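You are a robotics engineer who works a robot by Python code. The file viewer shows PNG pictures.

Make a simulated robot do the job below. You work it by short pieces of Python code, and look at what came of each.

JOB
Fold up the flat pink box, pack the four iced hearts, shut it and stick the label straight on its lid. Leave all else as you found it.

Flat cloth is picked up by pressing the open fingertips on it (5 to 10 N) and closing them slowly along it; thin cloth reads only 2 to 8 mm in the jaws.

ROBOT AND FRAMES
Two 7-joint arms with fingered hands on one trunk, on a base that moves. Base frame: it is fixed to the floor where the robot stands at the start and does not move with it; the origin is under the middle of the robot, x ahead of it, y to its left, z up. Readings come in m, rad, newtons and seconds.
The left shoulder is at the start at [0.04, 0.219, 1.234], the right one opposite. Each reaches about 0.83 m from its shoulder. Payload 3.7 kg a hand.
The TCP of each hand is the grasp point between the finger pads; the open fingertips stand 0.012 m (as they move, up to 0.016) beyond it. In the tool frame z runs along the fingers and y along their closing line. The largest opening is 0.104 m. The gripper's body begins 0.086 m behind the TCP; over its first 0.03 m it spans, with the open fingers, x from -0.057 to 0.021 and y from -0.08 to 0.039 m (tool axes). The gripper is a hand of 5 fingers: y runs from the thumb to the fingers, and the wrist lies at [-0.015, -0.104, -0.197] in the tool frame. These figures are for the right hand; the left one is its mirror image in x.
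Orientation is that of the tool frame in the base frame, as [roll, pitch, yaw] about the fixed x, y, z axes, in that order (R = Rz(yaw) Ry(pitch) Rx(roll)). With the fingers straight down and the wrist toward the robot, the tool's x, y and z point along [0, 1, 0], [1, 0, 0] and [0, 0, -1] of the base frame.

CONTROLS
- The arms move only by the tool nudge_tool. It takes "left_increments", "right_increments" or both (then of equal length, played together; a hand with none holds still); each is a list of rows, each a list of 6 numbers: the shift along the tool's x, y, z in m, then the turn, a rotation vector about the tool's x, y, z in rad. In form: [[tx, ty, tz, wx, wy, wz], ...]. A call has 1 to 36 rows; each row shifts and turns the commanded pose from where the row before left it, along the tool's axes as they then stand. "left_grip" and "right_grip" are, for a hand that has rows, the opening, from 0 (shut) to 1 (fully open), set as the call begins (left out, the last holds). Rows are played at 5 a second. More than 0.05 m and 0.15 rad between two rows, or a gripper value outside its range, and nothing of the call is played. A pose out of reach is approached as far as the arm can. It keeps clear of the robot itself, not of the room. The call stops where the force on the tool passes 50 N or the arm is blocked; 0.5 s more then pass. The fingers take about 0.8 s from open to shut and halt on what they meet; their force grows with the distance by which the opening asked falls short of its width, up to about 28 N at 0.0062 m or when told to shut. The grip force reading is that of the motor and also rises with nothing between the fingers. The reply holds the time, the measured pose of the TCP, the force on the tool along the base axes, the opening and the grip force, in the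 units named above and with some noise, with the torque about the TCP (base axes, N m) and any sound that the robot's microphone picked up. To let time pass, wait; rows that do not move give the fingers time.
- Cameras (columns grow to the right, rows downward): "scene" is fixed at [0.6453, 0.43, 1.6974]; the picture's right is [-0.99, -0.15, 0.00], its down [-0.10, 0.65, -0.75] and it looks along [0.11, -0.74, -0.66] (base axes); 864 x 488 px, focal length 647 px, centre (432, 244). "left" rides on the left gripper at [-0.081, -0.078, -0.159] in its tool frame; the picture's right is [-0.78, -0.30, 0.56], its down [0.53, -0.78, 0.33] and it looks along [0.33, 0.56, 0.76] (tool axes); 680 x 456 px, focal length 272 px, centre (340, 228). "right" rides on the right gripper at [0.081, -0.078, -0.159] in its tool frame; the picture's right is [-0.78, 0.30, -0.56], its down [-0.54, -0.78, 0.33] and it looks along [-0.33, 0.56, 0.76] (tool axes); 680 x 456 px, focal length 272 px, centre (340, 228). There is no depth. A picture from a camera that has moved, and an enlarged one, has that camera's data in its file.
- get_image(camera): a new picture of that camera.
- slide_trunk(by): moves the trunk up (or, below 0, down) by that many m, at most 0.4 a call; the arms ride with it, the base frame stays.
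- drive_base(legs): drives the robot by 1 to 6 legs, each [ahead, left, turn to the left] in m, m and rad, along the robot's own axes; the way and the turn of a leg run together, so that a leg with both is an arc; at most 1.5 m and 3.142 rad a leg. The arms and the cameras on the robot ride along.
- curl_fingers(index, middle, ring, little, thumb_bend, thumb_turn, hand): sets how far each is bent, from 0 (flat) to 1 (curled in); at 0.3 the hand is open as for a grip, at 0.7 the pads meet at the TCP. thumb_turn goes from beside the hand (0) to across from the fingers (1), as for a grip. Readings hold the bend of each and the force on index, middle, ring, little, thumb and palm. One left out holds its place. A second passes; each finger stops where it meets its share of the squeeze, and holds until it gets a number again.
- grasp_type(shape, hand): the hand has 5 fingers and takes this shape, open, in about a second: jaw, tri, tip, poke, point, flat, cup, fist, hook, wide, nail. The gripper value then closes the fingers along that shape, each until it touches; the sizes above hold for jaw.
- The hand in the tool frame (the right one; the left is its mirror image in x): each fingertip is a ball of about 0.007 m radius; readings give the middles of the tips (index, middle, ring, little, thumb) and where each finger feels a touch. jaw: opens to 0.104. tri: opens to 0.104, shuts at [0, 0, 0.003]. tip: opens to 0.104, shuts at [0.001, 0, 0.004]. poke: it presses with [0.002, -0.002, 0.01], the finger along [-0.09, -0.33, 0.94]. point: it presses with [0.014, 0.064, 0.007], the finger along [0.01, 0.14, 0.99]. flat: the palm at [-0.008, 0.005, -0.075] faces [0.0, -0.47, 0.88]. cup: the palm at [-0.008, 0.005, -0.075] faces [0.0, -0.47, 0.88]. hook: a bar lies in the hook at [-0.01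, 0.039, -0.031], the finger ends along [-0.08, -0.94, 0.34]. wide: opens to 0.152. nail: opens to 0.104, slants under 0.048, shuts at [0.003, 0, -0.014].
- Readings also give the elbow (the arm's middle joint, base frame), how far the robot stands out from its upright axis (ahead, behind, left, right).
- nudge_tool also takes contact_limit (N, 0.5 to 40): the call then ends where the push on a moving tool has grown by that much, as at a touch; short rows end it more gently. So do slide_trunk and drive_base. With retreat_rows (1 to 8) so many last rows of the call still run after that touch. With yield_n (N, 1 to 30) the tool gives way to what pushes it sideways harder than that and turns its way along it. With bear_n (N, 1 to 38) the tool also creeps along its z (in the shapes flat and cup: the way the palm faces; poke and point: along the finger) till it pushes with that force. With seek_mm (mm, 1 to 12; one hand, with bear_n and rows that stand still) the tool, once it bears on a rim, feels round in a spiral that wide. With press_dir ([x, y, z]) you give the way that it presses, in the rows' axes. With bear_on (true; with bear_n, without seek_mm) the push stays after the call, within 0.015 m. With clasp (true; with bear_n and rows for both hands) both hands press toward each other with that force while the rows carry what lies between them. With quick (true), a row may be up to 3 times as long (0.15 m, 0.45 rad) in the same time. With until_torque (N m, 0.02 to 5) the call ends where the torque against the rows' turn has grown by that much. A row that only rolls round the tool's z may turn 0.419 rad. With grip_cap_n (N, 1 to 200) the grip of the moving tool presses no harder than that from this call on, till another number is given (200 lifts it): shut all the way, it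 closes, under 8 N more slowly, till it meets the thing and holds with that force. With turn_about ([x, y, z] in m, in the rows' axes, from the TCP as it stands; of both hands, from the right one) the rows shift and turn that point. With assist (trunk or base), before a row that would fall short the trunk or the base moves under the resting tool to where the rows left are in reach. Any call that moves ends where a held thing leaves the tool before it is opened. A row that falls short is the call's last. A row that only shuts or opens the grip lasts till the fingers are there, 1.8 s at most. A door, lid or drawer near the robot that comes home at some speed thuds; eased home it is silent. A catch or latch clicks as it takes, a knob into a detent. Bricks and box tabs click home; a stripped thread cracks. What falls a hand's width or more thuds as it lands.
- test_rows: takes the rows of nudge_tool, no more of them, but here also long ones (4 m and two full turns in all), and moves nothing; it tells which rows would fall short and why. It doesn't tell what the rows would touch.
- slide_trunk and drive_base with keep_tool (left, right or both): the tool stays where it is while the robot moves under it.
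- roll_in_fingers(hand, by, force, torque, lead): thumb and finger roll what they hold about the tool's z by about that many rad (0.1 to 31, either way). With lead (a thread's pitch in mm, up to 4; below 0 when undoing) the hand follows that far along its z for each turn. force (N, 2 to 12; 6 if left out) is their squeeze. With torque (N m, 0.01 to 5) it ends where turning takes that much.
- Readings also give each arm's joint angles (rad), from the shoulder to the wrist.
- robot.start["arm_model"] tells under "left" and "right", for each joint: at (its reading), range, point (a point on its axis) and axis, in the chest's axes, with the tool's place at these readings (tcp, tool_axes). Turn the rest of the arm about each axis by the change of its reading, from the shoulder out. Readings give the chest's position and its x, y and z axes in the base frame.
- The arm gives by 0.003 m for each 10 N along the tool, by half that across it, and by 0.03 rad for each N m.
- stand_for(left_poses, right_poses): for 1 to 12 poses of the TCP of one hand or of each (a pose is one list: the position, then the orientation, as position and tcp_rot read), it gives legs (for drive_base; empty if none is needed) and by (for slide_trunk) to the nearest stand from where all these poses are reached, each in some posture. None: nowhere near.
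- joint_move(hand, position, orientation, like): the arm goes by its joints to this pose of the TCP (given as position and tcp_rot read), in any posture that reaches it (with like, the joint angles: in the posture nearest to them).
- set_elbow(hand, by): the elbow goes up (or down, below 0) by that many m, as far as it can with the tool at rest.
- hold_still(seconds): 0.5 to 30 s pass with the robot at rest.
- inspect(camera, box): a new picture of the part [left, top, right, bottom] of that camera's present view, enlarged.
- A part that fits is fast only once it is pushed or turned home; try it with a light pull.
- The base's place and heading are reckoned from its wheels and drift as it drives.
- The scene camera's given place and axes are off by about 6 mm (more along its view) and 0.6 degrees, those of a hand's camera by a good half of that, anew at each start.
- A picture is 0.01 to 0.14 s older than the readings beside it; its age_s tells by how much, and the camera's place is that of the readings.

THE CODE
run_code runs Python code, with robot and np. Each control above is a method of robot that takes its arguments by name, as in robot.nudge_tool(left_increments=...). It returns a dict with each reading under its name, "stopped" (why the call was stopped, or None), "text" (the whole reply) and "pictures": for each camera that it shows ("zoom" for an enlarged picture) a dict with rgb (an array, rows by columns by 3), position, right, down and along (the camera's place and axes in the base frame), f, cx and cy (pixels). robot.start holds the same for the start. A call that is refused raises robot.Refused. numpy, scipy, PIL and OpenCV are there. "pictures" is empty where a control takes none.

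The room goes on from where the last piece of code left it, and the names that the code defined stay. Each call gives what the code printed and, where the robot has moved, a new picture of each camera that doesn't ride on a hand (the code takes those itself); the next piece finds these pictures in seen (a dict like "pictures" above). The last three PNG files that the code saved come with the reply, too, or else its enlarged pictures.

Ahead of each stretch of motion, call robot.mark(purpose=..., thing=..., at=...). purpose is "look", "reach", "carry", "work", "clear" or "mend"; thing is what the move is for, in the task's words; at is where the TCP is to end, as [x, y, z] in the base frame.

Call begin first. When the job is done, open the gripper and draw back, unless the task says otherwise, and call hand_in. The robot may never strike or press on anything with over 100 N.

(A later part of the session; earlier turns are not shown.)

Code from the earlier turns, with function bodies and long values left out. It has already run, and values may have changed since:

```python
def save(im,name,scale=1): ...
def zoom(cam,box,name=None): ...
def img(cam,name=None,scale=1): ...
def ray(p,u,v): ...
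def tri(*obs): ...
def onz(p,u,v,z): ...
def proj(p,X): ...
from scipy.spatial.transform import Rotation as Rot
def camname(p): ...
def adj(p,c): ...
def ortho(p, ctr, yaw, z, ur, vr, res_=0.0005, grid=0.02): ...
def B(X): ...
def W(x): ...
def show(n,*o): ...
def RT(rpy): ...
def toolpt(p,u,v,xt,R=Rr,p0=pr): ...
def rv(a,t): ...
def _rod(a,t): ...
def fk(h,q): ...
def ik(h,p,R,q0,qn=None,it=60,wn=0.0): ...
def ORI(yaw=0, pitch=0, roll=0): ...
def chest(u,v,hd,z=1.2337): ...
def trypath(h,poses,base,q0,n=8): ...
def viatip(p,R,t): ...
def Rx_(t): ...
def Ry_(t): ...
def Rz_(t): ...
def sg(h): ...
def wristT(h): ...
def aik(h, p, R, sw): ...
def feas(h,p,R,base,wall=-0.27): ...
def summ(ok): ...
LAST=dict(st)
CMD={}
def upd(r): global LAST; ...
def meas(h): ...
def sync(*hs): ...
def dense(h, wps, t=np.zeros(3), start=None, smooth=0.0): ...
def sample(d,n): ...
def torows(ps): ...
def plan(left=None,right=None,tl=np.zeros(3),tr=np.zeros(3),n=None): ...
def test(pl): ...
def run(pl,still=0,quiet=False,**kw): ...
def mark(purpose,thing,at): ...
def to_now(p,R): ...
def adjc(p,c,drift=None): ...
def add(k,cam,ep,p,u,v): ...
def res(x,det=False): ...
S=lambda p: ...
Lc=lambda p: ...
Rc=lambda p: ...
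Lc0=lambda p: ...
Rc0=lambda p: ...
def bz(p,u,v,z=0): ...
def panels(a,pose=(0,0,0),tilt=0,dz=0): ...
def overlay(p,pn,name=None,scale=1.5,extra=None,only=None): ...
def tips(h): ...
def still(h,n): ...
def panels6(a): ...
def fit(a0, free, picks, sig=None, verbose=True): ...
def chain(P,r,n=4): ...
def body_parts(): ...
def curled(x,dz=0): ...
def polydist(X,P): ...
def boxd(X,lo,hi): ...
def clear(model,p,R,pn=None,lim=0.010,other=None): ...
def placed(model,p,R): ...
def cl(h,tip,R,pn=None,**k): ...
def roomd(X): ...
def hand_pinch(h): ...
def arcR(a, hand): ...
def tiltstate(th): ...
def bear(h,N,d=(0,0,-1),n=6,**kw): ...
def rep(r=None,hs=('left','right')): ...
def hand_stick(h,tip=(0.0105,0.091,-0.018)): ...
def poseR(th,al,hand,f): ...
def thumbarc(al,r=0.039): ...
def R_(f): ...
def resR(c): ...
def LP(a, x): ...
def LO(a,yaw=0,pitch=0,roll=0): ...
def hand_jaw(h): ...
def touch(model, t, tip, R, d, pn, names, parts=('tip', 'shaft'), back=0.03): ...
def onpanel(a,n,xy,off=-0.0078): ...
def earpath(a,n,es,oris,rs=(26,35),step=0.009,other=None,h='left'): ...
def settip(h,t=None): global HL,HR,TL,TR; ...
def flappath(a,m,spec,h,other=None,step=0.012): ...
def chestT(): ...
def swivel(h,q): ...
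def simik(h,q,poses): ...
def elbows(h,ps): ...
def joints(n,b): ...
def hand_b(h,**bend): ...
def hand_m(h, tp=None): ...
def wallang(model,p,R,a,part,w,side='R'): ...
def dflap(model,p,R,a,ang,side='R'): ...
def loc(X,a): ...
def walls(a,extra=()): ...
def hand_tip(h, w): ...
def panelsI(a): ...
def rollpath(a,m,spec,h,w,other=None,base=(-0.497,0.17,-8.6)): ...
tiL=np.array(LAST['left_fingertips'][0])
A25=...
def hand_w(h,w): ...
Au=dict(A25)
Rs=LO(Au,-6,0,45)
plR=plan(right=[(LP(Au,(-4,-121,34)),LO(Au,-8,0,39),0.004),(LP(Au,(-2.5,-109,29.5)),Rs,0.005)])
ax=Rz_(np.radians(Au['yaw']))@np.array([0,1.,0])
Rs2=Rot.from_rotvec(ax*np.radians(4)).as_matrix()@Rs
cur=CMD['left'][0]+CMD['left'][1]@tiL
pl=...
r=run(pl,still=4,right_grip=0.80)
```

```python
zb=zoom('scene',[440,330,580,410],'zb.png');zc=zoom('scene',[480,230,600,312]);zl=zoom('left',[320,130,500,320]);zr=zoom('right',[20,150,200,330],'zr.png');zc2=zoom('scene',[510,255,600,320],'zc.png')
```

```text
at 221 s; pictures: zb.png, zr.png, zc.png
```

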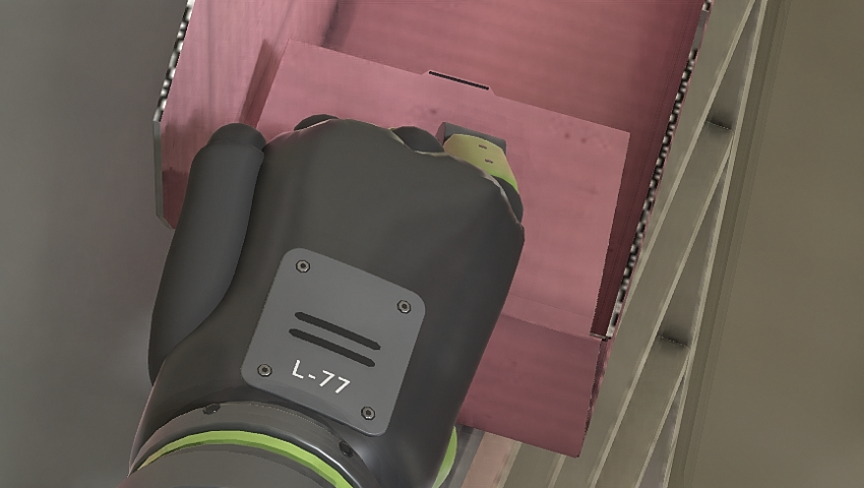

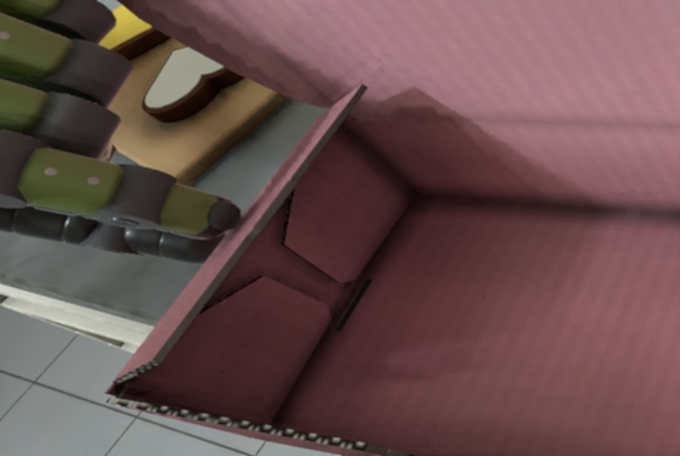

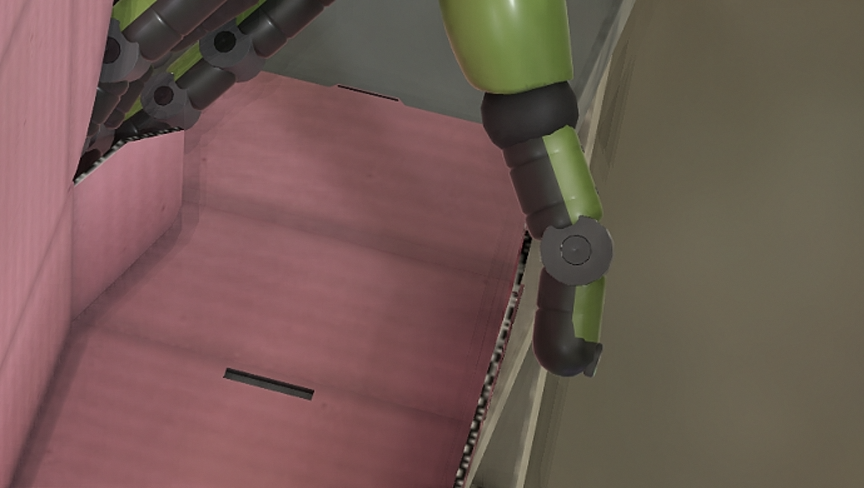

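```python
picks=[(S(zb),1.0,[('iL',3,630,132),('iL',2,289,40),('oL',3,602,342),('oL',0,580,457),('F',(103.5,50.5),610,336),('dL',5,157,121)]),
       (S(zc),1.0,[('eBR',3,324,251),('B',(-103.5,50.5),237,295),('B',(-103.5,0),235,402),('eFR',3,597,336),('base',(0,-101.3),392,453),('dR',5,277,18)]),
       (Lc(zl),1.0,[('iL',3,229,130),('oL',3,308,223),('oL',0,419,324),('F',(103.5,50.5),310,217)]),
       (Rc(zr),1.0,[('iL',2,363,88),('iL',3,157,365),('eBL',3,286,245),('eFL',3,262,278),('eBL',2,337,281),('eFL',2,329,307),('base',(0,101.3),355,305)])]
a0=dict(A25);a0.update(oL=90,iL=62,eFL=90,eBL=90,eBR=25,B=87,F=86)
A26=fit(a0,['u','v','yaw','z','roll','tilt','B','F','oL','iL','lid','eBR','eFR','eFL','eBL'],picks,sig={'z':1,'roll':1,'tilt':1,'lid':3})
overlay(S(zb),panels6(A26),'o1.png',1.0);overlay(Rc(zr),panels6(A26),'o3.png',1.5,extra=tips('left'))
print(loc(tips('right'),A26),loc(tips('left'),A26))
Ap=dict(A26);Ap.update(z=0,roll=0,tilt=0)
spec2=[(90,68,-2,24,(-87,34,11),0.004),(90,82,-3,29,(-87,30,11),0.006),(90,100,-4,31,(-87,23,11),0.007),(90,118,-5,30,(-87,15,11),0.006),(90,136,-5,28,(-87,6,11),0.006)]
wp,ti=rollpath(Ap,'L',spec2,'left',0.042)
```

```text
resid mm B (-103.5, 0) [-0.   2.5]
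  resid mm eFR 3 [ 0.3 -6.8]
  resid mm iL 3 [2.9 0.4]
  resid mm oL 0 [ 2.7 -0. ]
  resid mm F (103.5, 50.5) [ 2.1 -0.3]
fit {'u': '-44.6±0.4', 'v': '-4.5±0.7', 'yaw': '4.7±0.2', 'z': '-0.6±0.7', 'roll': '-0.1±0.2', 'tilt': '0.1±0.4', 'B': '85.9±0.8', 'F': '86.3±1.1', 'oL': '91.0±1.0', 'iL': '65.3±1.7', 'lid': '1.9±1.4', 'eBR': '20.7±1.6', 'eFR': '3.4±1.7', 'eFL': '94.4±2.6', 'eBL': '93.3±2.2'} rms 1.20
[[  61.1 -109.4   32.6]
 [  60.4 -121.3   21.1]
 [  57.7 -132.7   10.9]
 [  50.5 -157.8   12.7]
 [ -54.5 -101.3   36.7]] [[ -1.3  94.1  65. ]
 [  2.8 148.6  90.2]
 [ 17.7 156.9  99.3]
 [ 28.8 160.8 105.8]
 [  3.9 140.5  34.8]]
90 68 tip [-2.  81.4 67.5] gap 7 thumb [  2. 129.  37.] index-iL:-0 [  -5, 125] 0.81 [  -5, 125] 0.81 
90 82 tip [-3.  72.9 61.9] gap 7 thumb [  0.2 122.4  34.7] index-iL:-0 [   0, 125] 0.79 [   0, 125] 0.79 
90 100 tip [-4.  68.7 51.3] gap 7 thumb [ -2.1 121.2  30.2] index-iL:-0 [   0, 125] 0.76 [   0, 125] 0.74 
90 118 tip [-5.  70.5 41.8] gap 7 thumb [ -4.7 125.4  28.1] index-iL:-0 [   0, 125] 0.74 [   0, 125] 0.60 
90 136 tip [-5.  75.7 34.3] gap 7 thumb [ -6.4 132.   29.2] index-iL:-0 [   0, 125] 0.73 [   0, 125] 0.46
at 221 s; pictures: o1.png, o3.png
```

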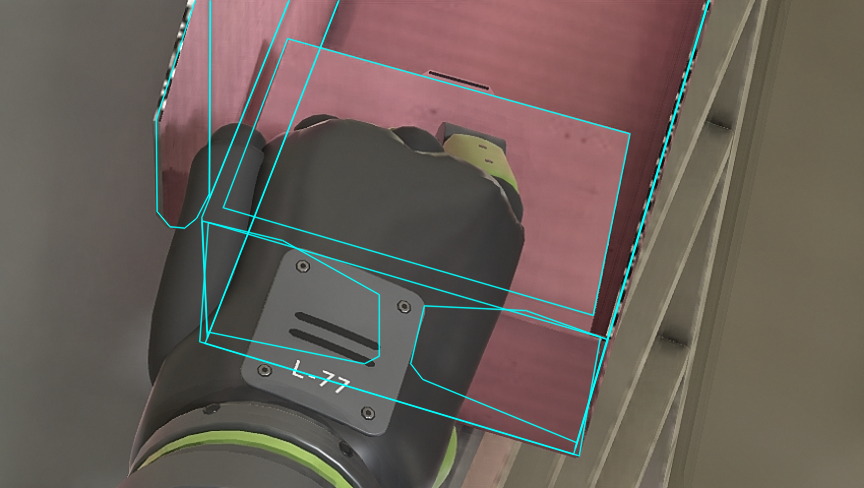

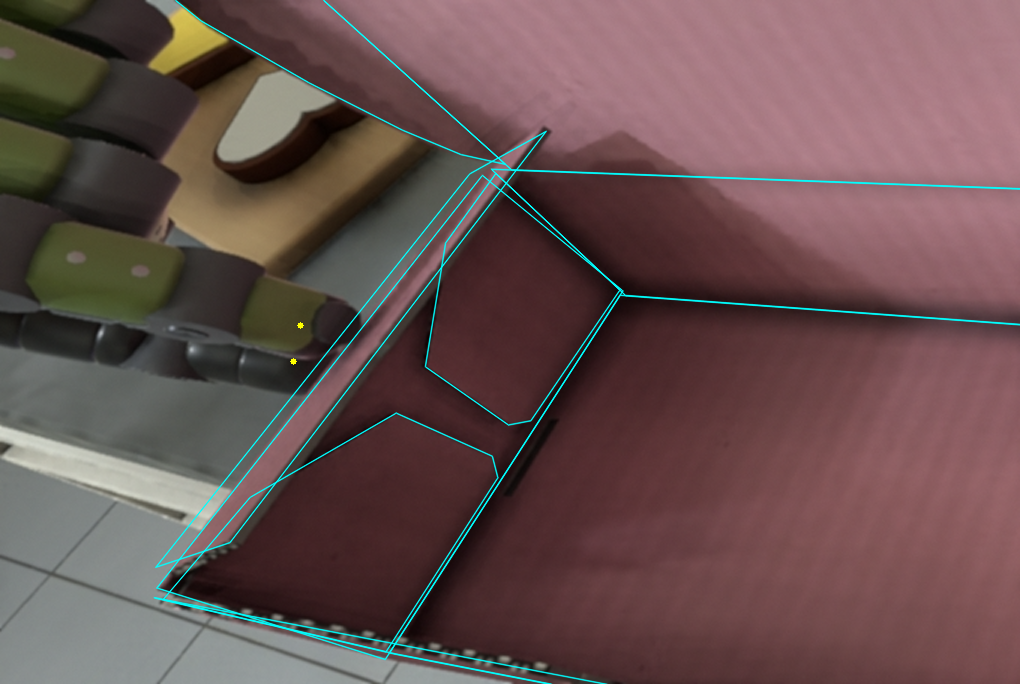

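```python
wp2=[(LP(Ap,(-2,83,66.5)),wp[0][1],0.005),(LP(Ap,(-3,74,61.3)),wp[1][1],0.005)]+[(p,R,0.005) for p,R,s in wp[2:]]
pl=plan(left=wp2,tl=tiL);t=test(pl)
mark('work','left inner wall of the box (roll it down over the ears)',pl['left'][-1][0])
if 'every row' in t['text']:
    r=run(pl,still=2,contact_limit=7);print(r.get('left_mean force'),r.get('left_touch'),loc(tips('left'),A26))
zb=zoom('scene',[440,330,580,410],'zb.png');zl=zoom('left',[300,150,500,340],'zl.png');zr=zoom('right',[20,150,200,330],'zr.png')
```

```text
rows 12 TEST: every row is in reach
left fingertips at the last pose, as now bent (base frame): [[0.609, -0.228, 0.856], [0.615, -0.191, 0.904], [0.629, -0.188, 0.916], [0.639, -0.189, 0.924], [0.619, -0.171, 0.851]]
extra {'left_touch': [[-0.0034, 0.0305, 0.0116], None, None, None, None], 'stopped in row 1 (right hand)': 'the held thing left the tool; the commanded pose is now the measured one'}
STOPPED: stopped in row 1 (right hand): the held thing left the tool; the commanded pose is now the measured one
left tcp [-0.0533  0.112   0.0544] err [0. 0. 0.] 0.000 F [-0.7  0.5  1.2] M [-0.01  0.01  0.03] w 0.0436 ff [1.1, 0.0, 0.1, 0.0, 0.0, 0.0]
    q [0.667, 0.71, -1.162, 1.679, 2.056, -0.419, -1.436] elbow [-0.238  0.546  0.219] index [-53.3  86.   67.9] [0.0001, 0.0291, 0.0035]
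None [[-0.0034, 0.0305, 0.0116], None, None, None, None] [[ -1.4  91.   67.9]
 [  2.8 147.1  91.1]
 [ 17.7 155.5 100.1]
 [ 28.7 159.4 106.6]
 [  3.8 138.9  35.7]]
at 222 s; pictures: scene, zb.png, zl.png, zr.png
```

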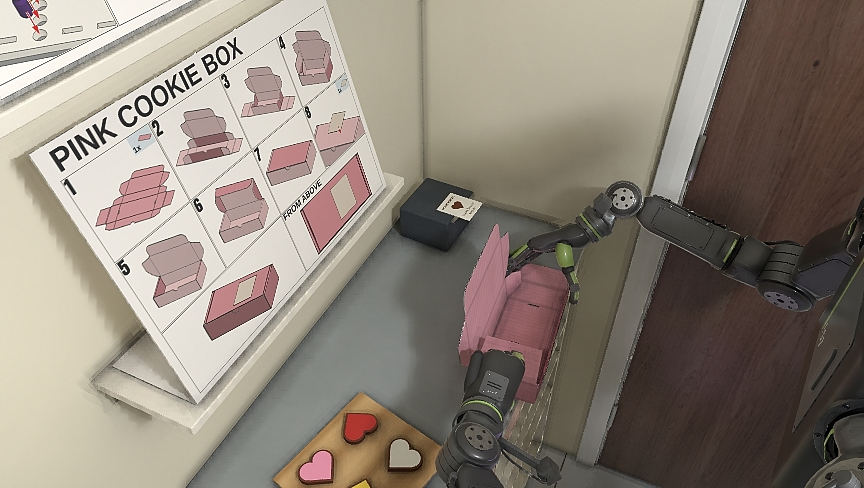

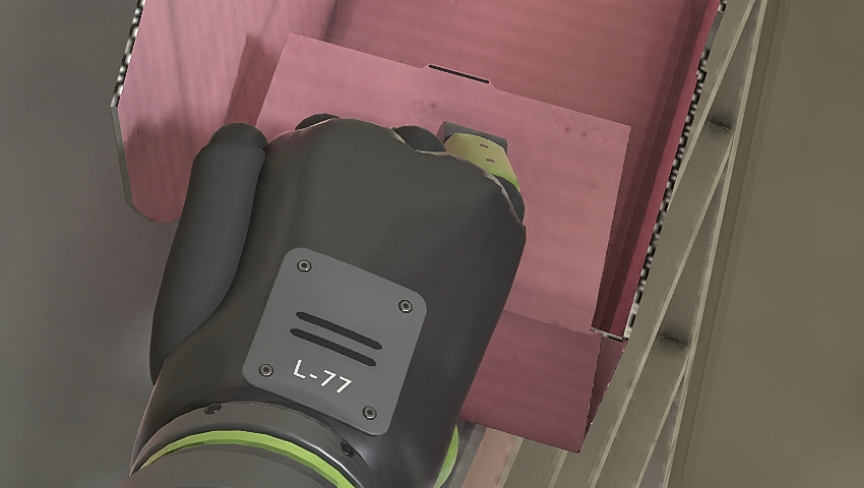

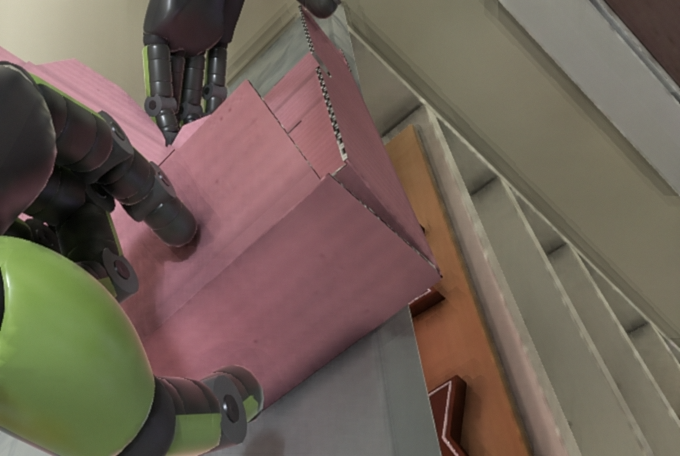

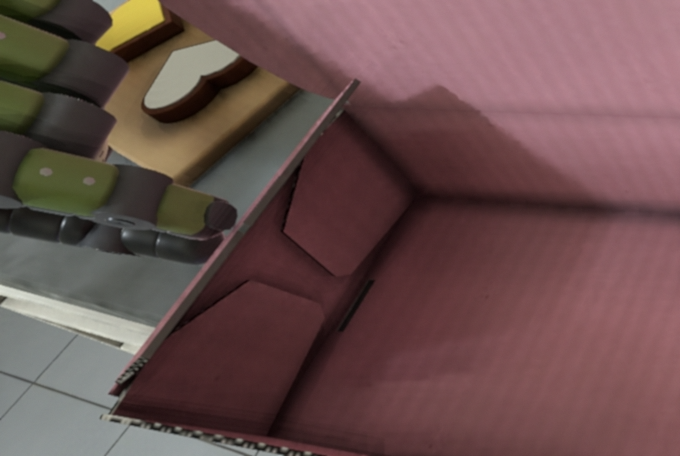

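```python
print(LAST['right_gripper_width'],LAST['right_fingertips'],LAST['right_finger forces'],LAST['right_bend'],loc(tips('right'),A26))
zc=zoom('scene',[480,230,600,312],'zc.png')
picks=[(S(zb),1.0,[('iL',3,630,127),('iL',2,289,33),('oL',3,602,337),('oL',0,583,452),('F',(103.5,50.5),626,338),('dL',5,114,107)]),
       (Rc(zr),1.0,[('iL',2,357,82),('eBL',3,285,232),('eFL',3,247,281),('eBL',2,335,275),('eFL',2,320,302),('base',(0,101.3),357,305)])]
A27=fit(A26,['u','v','yaw','B','F','oL','iL','eFL','eBL'],picks,sig={'yaw':1})
```

```text
0.1217 [[0.0067, 0.067, -0.0029], [-0.0111, 0.0678, -0.0004], [-0.0274, 0.0679, -0.0052], [-0.0429, 0.0654, -0.0252], [0.0014, -0.0684, -0.004]] [0.0, 0.0, 0.1, 0.0, 0.0, 0.0] [0.26, 0.25, 0.24, 0.19, 0.0, 0.99] [[  66.9 -109.6   36.8]
 [  65.5 -120.5   22.5]
 [  63.5 -135.3   14.5]
 [  58.6 -160.    18. ]
 [ -68.1  -99.9   43.1]]
fit {'u': '-44.3±0.8', 'v': '-6.0±0.7', 'yaw': '4.7±0.5', 'B': '81.0±0.5', 'F': '80.9±1.2', 'oL': '90.5±1.1', 'iL': '62.6±1.7', 'eFL': '93.9±2.2', 'eBL': '93.7±1.5'} rms 0.34
at 222 s; pictures: zc.png
```

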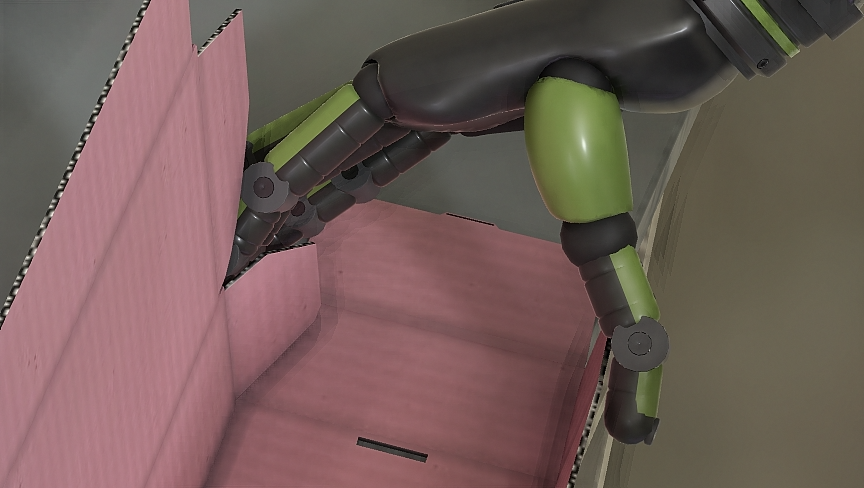

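```python
mark('work','front and back walls of the box (squeeze them upright)',CMD['right'][0])
r=run(plan(right=[(CMD['right'][0]+[0,0,0.001],None,0.001)],n=2),still=6,right_grip=0.715)
print(LAST['right_gripper_width'],LAST['right_fingertips'],r.get('right_touch'),loc(tips('right'),A27))
zb=zoom('scene',[440,330,580,410],'zb.png');zc=zoom('scene',[480,230,600,312],'zc.png');zr=zoom('right',[20,150,200,330],'zr.png')
```

```text
extra {'left_mean force': [-0.09, 1.19, 1.49], 'left_touch': [[-0.003, 0.031, 0.0122], None, None, None, None], 'right_mean force': [0.57, -1.86, 1.4], 'right_touch': [[0.008, 0.0489, 0.0074], None, None, None, [0.0013, -0.0513, -0.0069]]}
right tcp [-0.0354 -0.1128  0.0338] err [ 0.1 -3.4 -2.2] 0.005 F [ 0.7 -1.2  1.2] M [-0.   -0.06 -0.12] w 0.094 ff [4.2, 0.0, 0.0, 0.1, 2.6, 0.0]
    q [0.237, 0.485, -0.049, 1.515, 1.222, -1.162, 0.098] elbow [-0.427 -0.209  0.144] index [  17.7 -107.2   31.3] [0.0056, 0.053, 0.0041]
0.094 [[0.0056, 0.053, 0.0041], [-0.0117, 0.0523, 0.0038], [-0.0269, 0.0482, -0.0002], [-0.043, 0.0475, -0.016], [0.0005, -0.0594, 0.0022]] [[0.008, 0.0489, 0.0074], None, None, None, [0.0013, -0.0513, -0.0069]] [[  53.6 -105.9   31.3]
 [  50.8 -118.2   19.5]
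 [  44.8 -131.3   11.9]
 [  41.7 -153.6   12. ]
 [ -58.6  -99.    36.4]]
at 224 s; pictures: scene, zb.png, zc.png, zr.png
```

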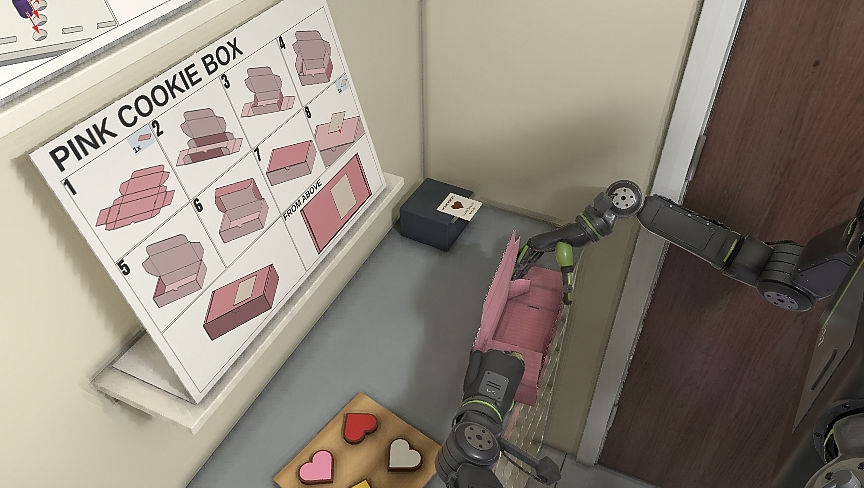

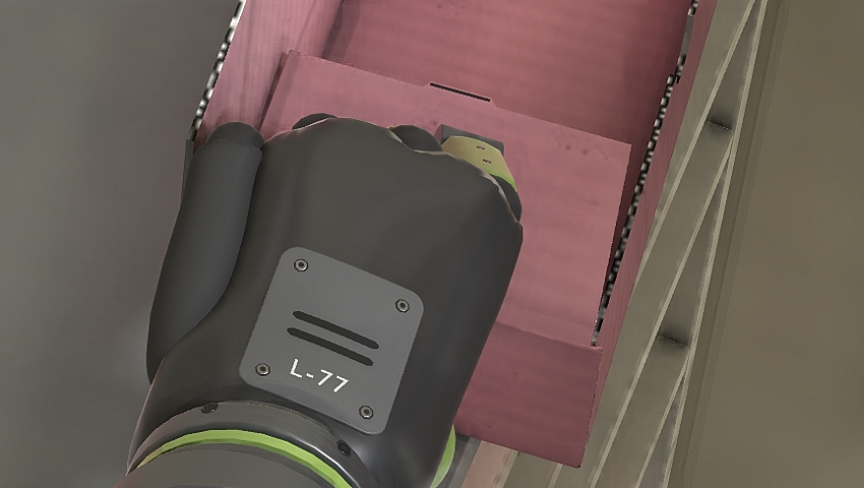

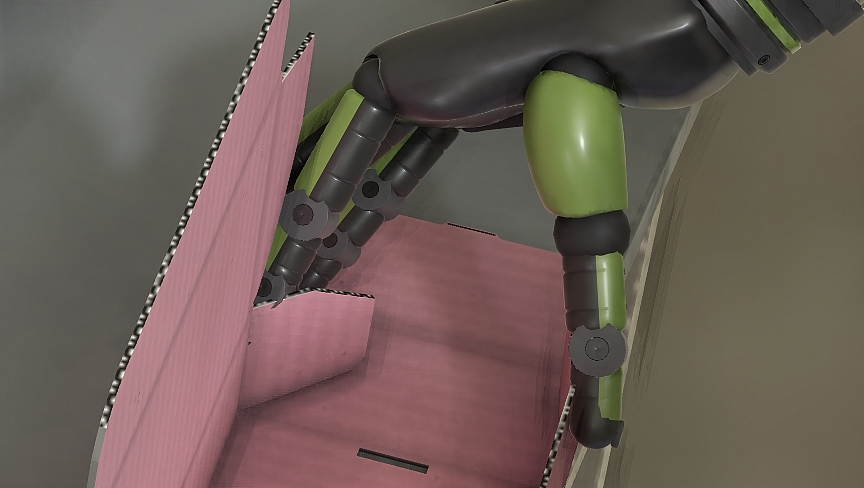

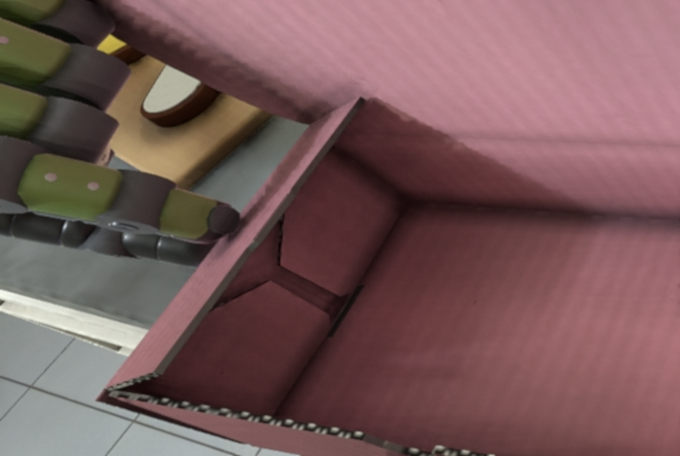

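```python
r=upd(robot.hold_still(seconds=1.0));rep(r)
print(LAST['right_gripper_width'],LAST['right_fingertips'],r.get('right_touch'),LAST['right_grasp_force'],loc(tips('right'),A27))
zb=zoom('scene',[440,330,580,410],'zb.png');zc=zoom('scene',[480,230,600,312],'zc.png');zr=zoom('right',[20,150,200,330],'zr.png')
```

```text
left tcp [-0.0533  0.1136  0.0553] err [0.  1.6 0.9] 0.001 F [-0.3 -0.4  1.4] M [-0.07 -0.05  0.01] w 0.0438 ff [1.2, 0.1, 0.1, 0.1, 0.0, 0.1]
    q [0.667, 0.709, -1.162, 1.677, 2.056, -0.421, -1.436] elbow [-0.237  0.546  0.217] index [-53.3  87.   68.1] [-0.0001, 0.0292, 0.0044]
right tcp [-0.0355 -0.1127  0.0338] err [-0.  -3.3 -2.2] 0.005 F [-0.6 -0.4  1.7] M [ 0.02 -0.04 -0.08] w 0.0941 ff [3.7, 0.0, 0.0, 0.1, 2.6, 0.0]
    q [0.237, 0.485, -0.049, 1.515, 1.223, -1.161, 0.096] elbow [-0.427 -0.209  0.144] index [  17.6 -106.6   32.1] [0.0065, 0.053, 0.0039]
0.0941 [[0.0065, 0.053, 0.0039], [-0.0115, 0.0534, 0.0045], [-0.0269, 0.0482, -0.0002], [-0.043, 0.0475, -0.016], [0.0005, -0.0594, 0.0022]] [[0.0076, 0.0487, 0.0068], None, None, None, [0.0016, -0.0504, -0.007]] 0.1 [[  53.6 -105.3   32.1]
 [  51.8 -117.6   19. ]
 [  44.7 -131.2   11.9]
 [  41.6 -153.6   12. ]
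 [ -58.7  -98.9   36.4]]
at 225 s; pictures: scene, zb.png, zc.png, zr.png
```

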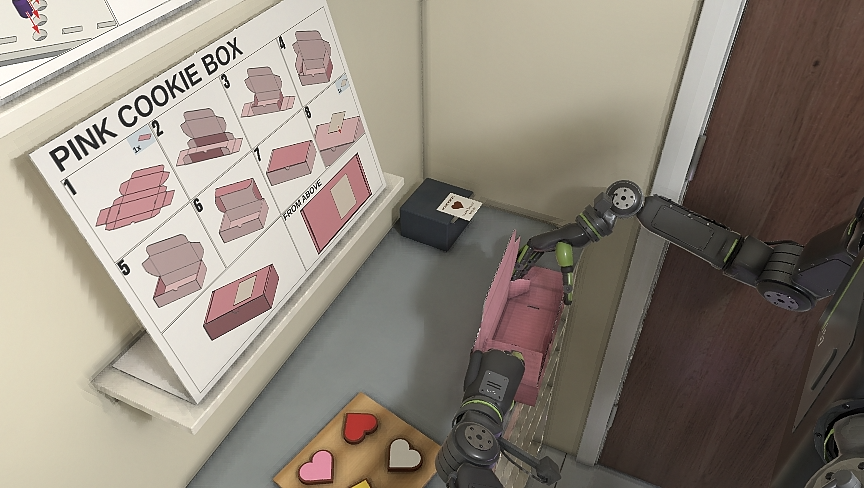

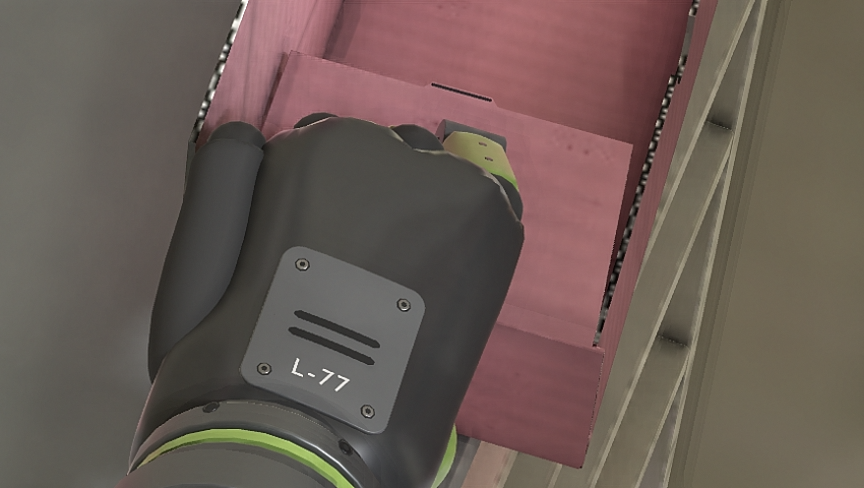

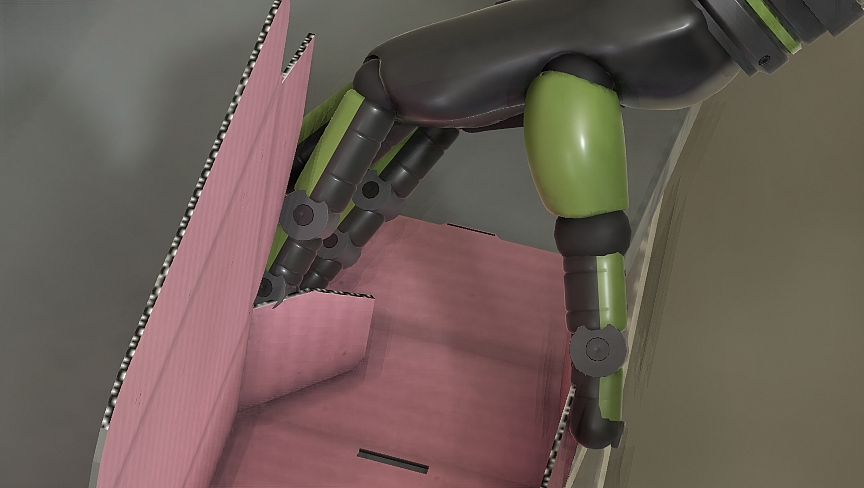

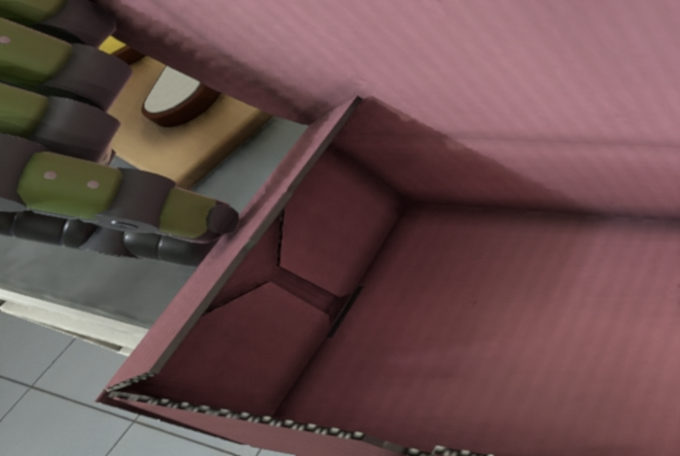

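```python
picks=[(S(zb),1.0,[('iL',3,633,144),('iL',2,291,51),('oL',3,604,349),('oL',0,582,468),('dL',5,192,140)]),
       (S(zc),1.0,[('eBR',3,375,297),('B',(-103.5,0),239,413),('base',(0,-101.3),393,461),('dR',5,313,34)]),
       (Rc(zr),1.0,[('iL',2,361,98),('iL',3,155,373),('eBL',3,279,266),('eFL',3,273,281),('eBL',2,338,295),('eFL',2,329,315),('base',(0,101.3),346,310)])]
A28=fit(A27,['u','v','yaw','B','F','oL','iL','eFL','eBL','eBR'],picks,sig={'yaw':2})
Ap=dict(A28);Ap.update(z=0,roll=0,tilt=0);print(loc(tips('left'),A28)[0])
tiL=np.array([0,0.0288,0.004])
pl=plan(left=[(LP(Ap,(-3,83,67)),LO(Ap,-87,34,11),0.005),(LP(Ap,(-5,75,62.5)),LO(Ap,-87,31,11),0.005)],tl=tiL)
mod,_,_=hand_tip('left',0.042);b=dict(Ap);b['iL']=82;print(clear(mod,*pl['left'][-1],panelsI(b),0.008))
mark('work','left inner wall of the box (roll it over the ears)',pl['left'][-1][0])
r=run(pl,still=2);print(r.get('left_mean force'),r.get('left_touch'),loc(tips('left'),A28)[[0,4]],LAST['right_gripper_width'])
zb=zoom('scene',[440,330,580,410],'zb.png');zl=zoom('left',[300,150,500,340],'zl.png');zr=zoom('right',[20,150,200,330],'zr.png')
```

```text
fit {'u': '-46.3±0.4', 'v': '-1.5±0.7', 'yaw': '4.6±0.2', 'B': '90.0±0.4', 'F': '92.8±2.8', 'oL': '91.3±1.1', 'iL': '66.5±1.6', 'eFL': '90.7±4.2', 'eBL': '92.2±1.4', 'eBR': '43.7±1.8'} rms 0.50
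[ 0.1 88.8 68.1]
index-iL:1
extra {'left_mean force': [-0.03, 0.55, 1.26], 'left_touch': [[-0.0036, 0.0296, 0.0125], None, None, None, None], 'right_mean force': [0.14, -1.4, 1.38], 'right_touch': [[0.0078, 0.0487, 0.0072], None, None, None, [0.0021, -0.0511, -0.0079]]}
left tcp [-0.0583  0.1005  0.0512] err [ 0.4  0.8 -0.1] 0.008 F [-0.3 -0.1  1.4] M [-0.03 -0.01  0.01] w 0.0419 ff [1.1, 0.1, 0.1, 0.0, 0.0, 0.1]
    q [0.848, 0.723, -1.426, 1.745, 1.815, -0.211, -1.1] elbow [-0.21   0.548  0.245] index [-57.5  74.2  62. ] [-0.0004, 0.0281, 0.004]
[-0.03, 0.55, 1.26] [[-0.0036, 0.0296, 0.0125], None, None, None, None] [[ -5.1  76.4  62. ]
 [ -1.5 126.   34. ]] 0.0938
at 227 s; pictures: scene, zb.png, zl.png, zr.png
```

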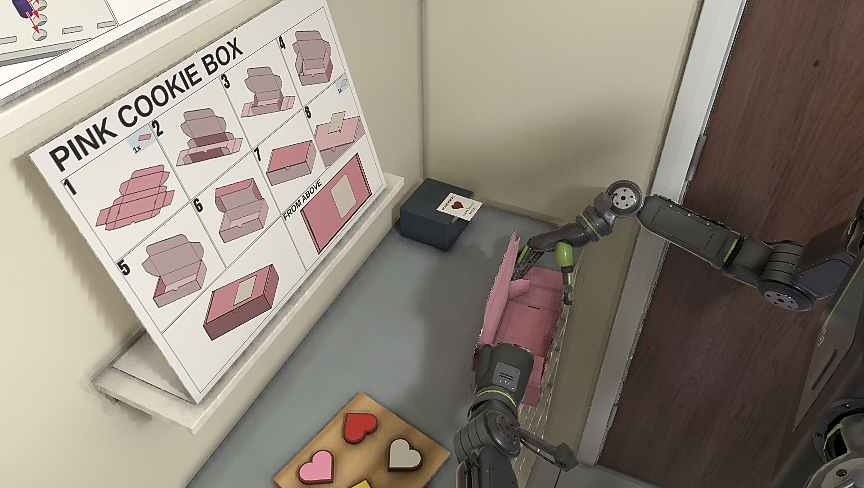

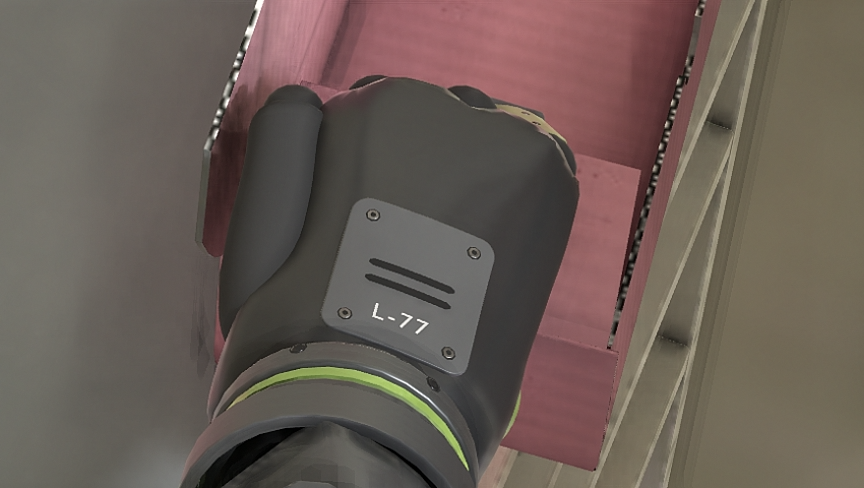

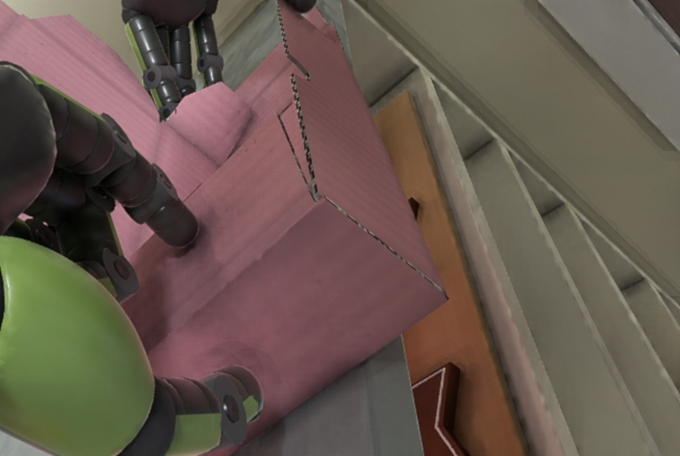

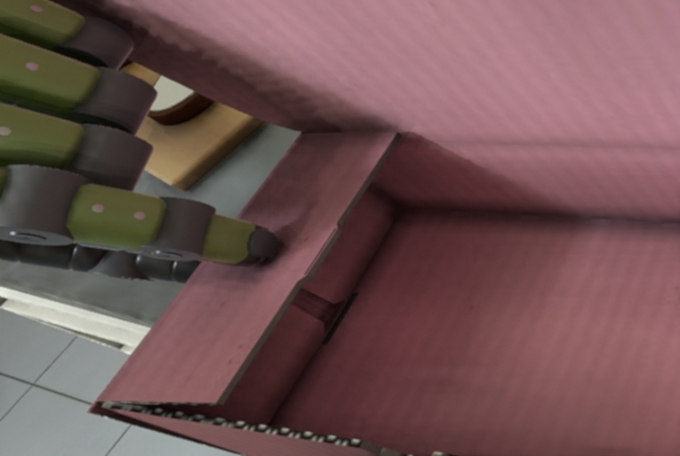

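```python
r=run(still('right',4),right_grip=0.745)
print(LAST['right_gripper_width'],LAST['right_fingertips'],r.get('right_touch'),loc(tips('right'),A28)[[0,4]])
zb=zoom('scene',[440,330,580,410],'zb.png');zl=zoom('left',[300,150,500,340],'zl.png');zr=zoom('right',[20,150,200,330],'zr.png');zc=zoom('scene',[480,230,600,312])
```

```text
extra {'left_mean force': [-0.27, 0.15, 1.01], 'left_touch': [[-0.003, 0.0298, 0.0113], None, None, None, None], 'right_mean force': [-0.1, -0.44, 0.34]}
right tcp [-0.0355 -0.1093  0.0358] err [ 0.   0.  -0.2] 0.003 F [0.4 0.  0.5] M [-0.    0.01  0.  ] w 0.11 ff [0.1, 0.0, 0.1, 0.1, 0.0, 0.1]
    q [0.237, 0.485, -0.051, 1.518, 1.22, -1.164, 0.099] elbow [-0.424 -0.213  0.144] index [  26.  -104.7   34.5] [0.0064, 0.0613, 0.0022]
0.11 [[0.0064, 0.0613, 0.0022], [-0.0111, 0.0631, 0.0017], [-0.027, 0.0641, -0.0025], [-0.042, 0.0542, -0.0186], [0.0, -0.0642, -0.001]] None [[  63.8 -108.7   34.5]
 [ -61.5 -102.4   40.9]]
at 230 s; pictures: scene, zb.png, zl.png, zr.png
```

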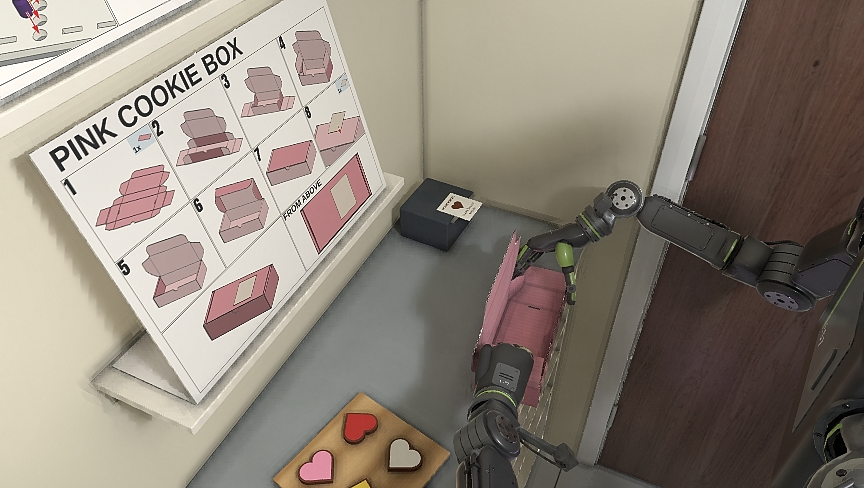

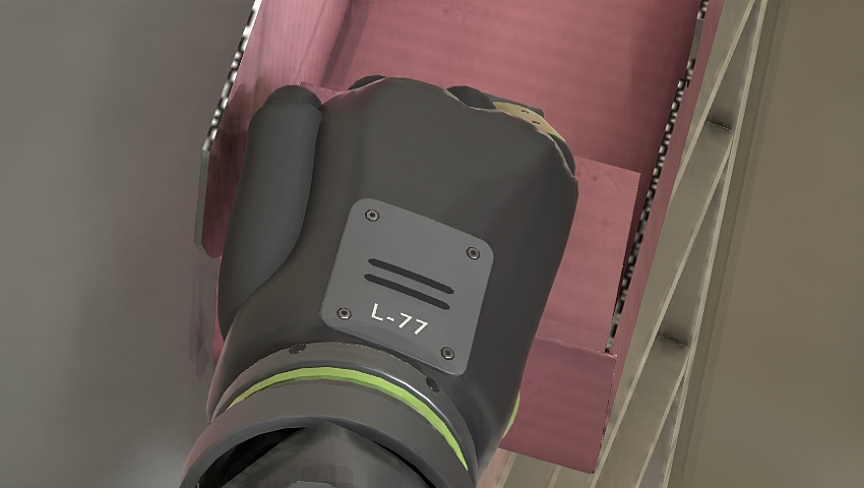

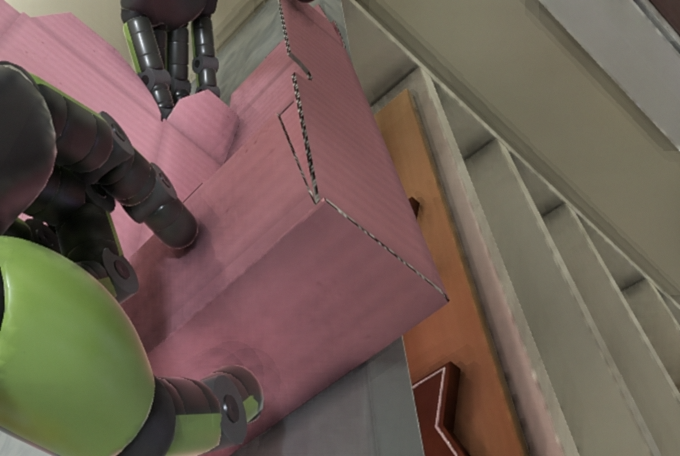

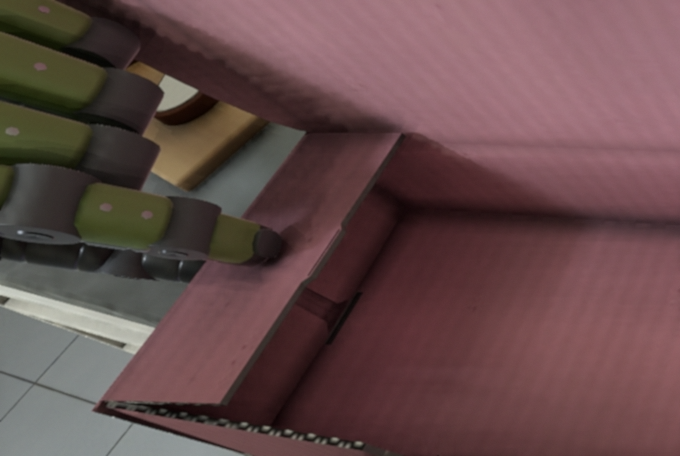

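```python
Ap['v']=A28['v']+0.7
wp2=[(LP(Ap,(-5,71,56)),LO(Ap,-87,27,11),0.004),(LP(Ap,(-5,69.5,50)),LO(Ap,-87,22,11),0.004),(LP(Ap,(-5,70.5,41.8)),LO(Ap,-87,14,11),0.005),(LP(Ap,(-5,75.7,34.3)),LO(Ap,-87,6,11),0.005)]
pl=plan(left=wp2,tl=tiL);t=test(pl)
mark('work','left inner wall of the box (roll it down into the box)',pl['left'][-1][0])
if 'every row' in t['text']:
    r=run(pl,still=2,contact_limit=6);print(r.get('left_mean force'),r.get('left_touch'),loc(tips('left'),Ap))
zb=zoom('scene',[440,330,580,410],'zb.png');zl=zoom('left',[300,150,500,340],'zl.png');zr=zoom('right',[20,150,200,330],'zr.png')
```

```text
rows 9 TEST: every row is in reach
left fingertips at the last pose, as now bent (base frame): [[0.607, -0.221, 0.856], [0.613, -0.184, 0.904], [0.628, -0.181, 0.916], [0.637, -0.182, 0.923], [0.617, -0.165, 0.851]]
extra {'left_mean force': [-0.57, -0.06, 1.02], 'left_touch': [[-0.0012, 0.0243, 0.0083], None, None, None, None], 'right_mean force': [0.06, 0.36, -0.05]}
left tcp [-0.061   0.1052  0.0368] err [0.4 2.2 1.5] 0.004 F [-0.9 -0.7  1.2] M [-0.02  0.03  0.01] w 0.0432 ff [1.3, 0.1, 0.1, 0.0, 0.0, 0.0]
    q [0.977, 0.595, -1.456, 1.813, 0.918, -0.707, -0.096] elbow [-0.178  0.507  0.261] index [-57.8  76.8  35.7] [-0.0007, 0.0283, 0.004]
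[-0.57, -0.06, 1.02] [[-0.0012, 0.0243, 0.0083], None, None, None, None] [[ -5.3  78.3  35.7]
 [ -7.  116.1  83.4]
 [  6.9 121.   95.9]
 [ 17.6 122.8 103.9]
 [ -6.4 135.3  30.9]]
at 233 s; pictures: scene, zb.png, zl.png, zr.png
```

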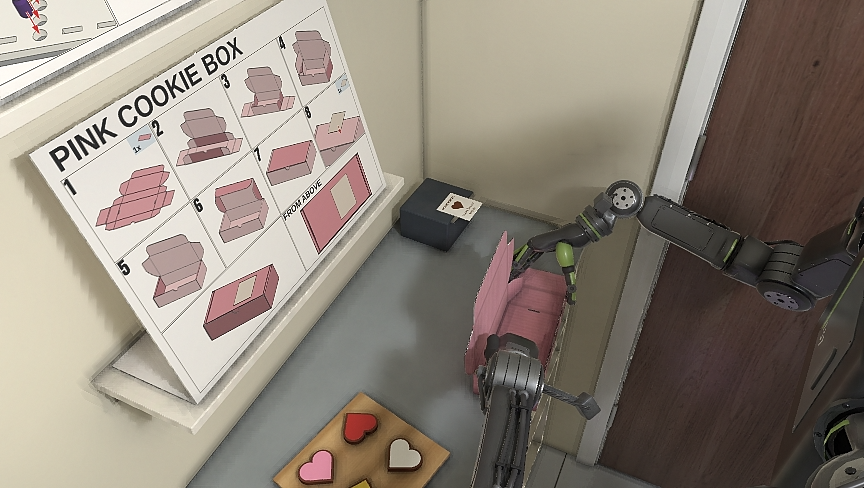

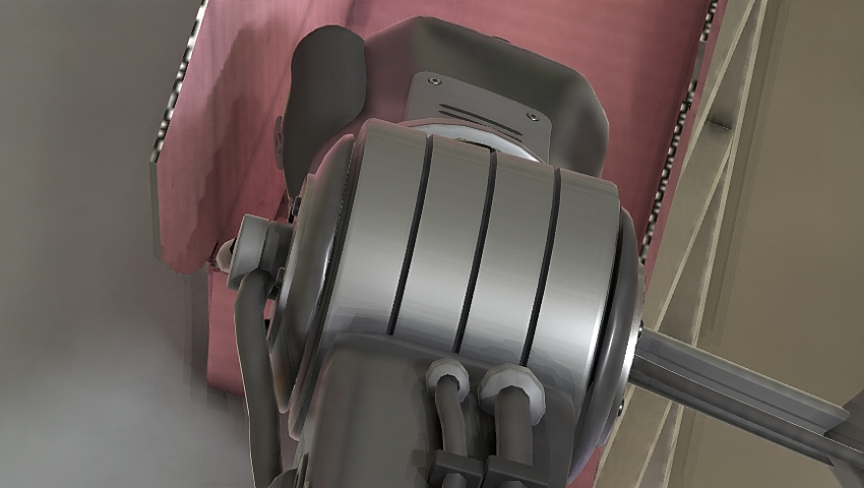

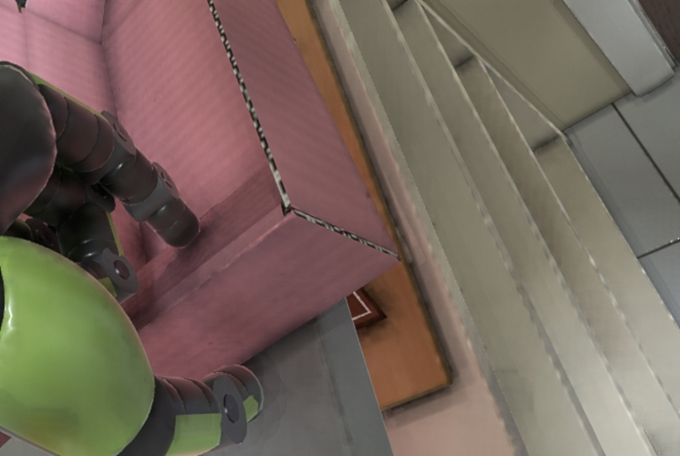

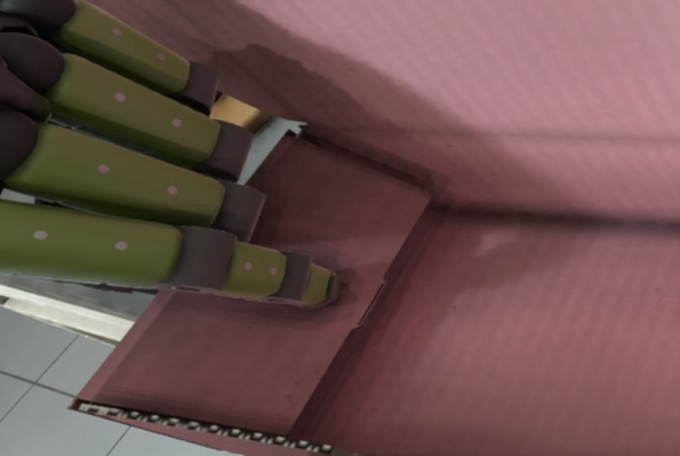

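```python
zc=zoom('scene',[480,230,600,312],'zc.png')
picks=[(S(zb),1.0,[('oL',1,208,390),('dL',5,154,163)]),
       (Lc(zl),1.0,[('oL',3,293,211),('oL',0,399,259),('F',(103.5,50.5),288,207)]),
       (Rc(zr),1.0,[('iL',2,431,196),('iL',3,290,433),('oL',3,70,407),('B',(103.5,50.5),305,125),('iL',(0,50.3),371,307)])]
a0=dict(A28);a0['iL']=125
A29=fit(a0,['u','v','yaw','B','F','oL','iL'],picks,sig={'yaw':2})
overlay(Rc(zr),panelsI(A29),'o3.png',1.5,extra=tips('left'));overlay(S(zc),panels6(A29),'o1.png',1.0)
print(loc(tips('left'),A29),loc(meas('left')[0],A29))
```

```text
resid mm oL 1 [-2.1 -1.9]
  resid mm iL 3 [-2.3  0.2]
fit {'u': '-49.3±1.2', 'v': '7.4±0.7', 'yaw': '4.8±0.6', 'B': '85.6±0.6', 'F': '90.1±1.5', 'oL': '91.5±1.2', 'iL': '134.5±4.3'} rms 0.92
[[ -2.7  69.8  35.7]
 [ -4.2 107.7  83.4]
 [  9.8 112.5  95.9]
 [ 20.4 114.2 103.9]
 [ -3.5 126.8  30.9]] [-3.4 98.4 36.8]
at 233 s; pictures: zc.png, o3.png, o1.png
```

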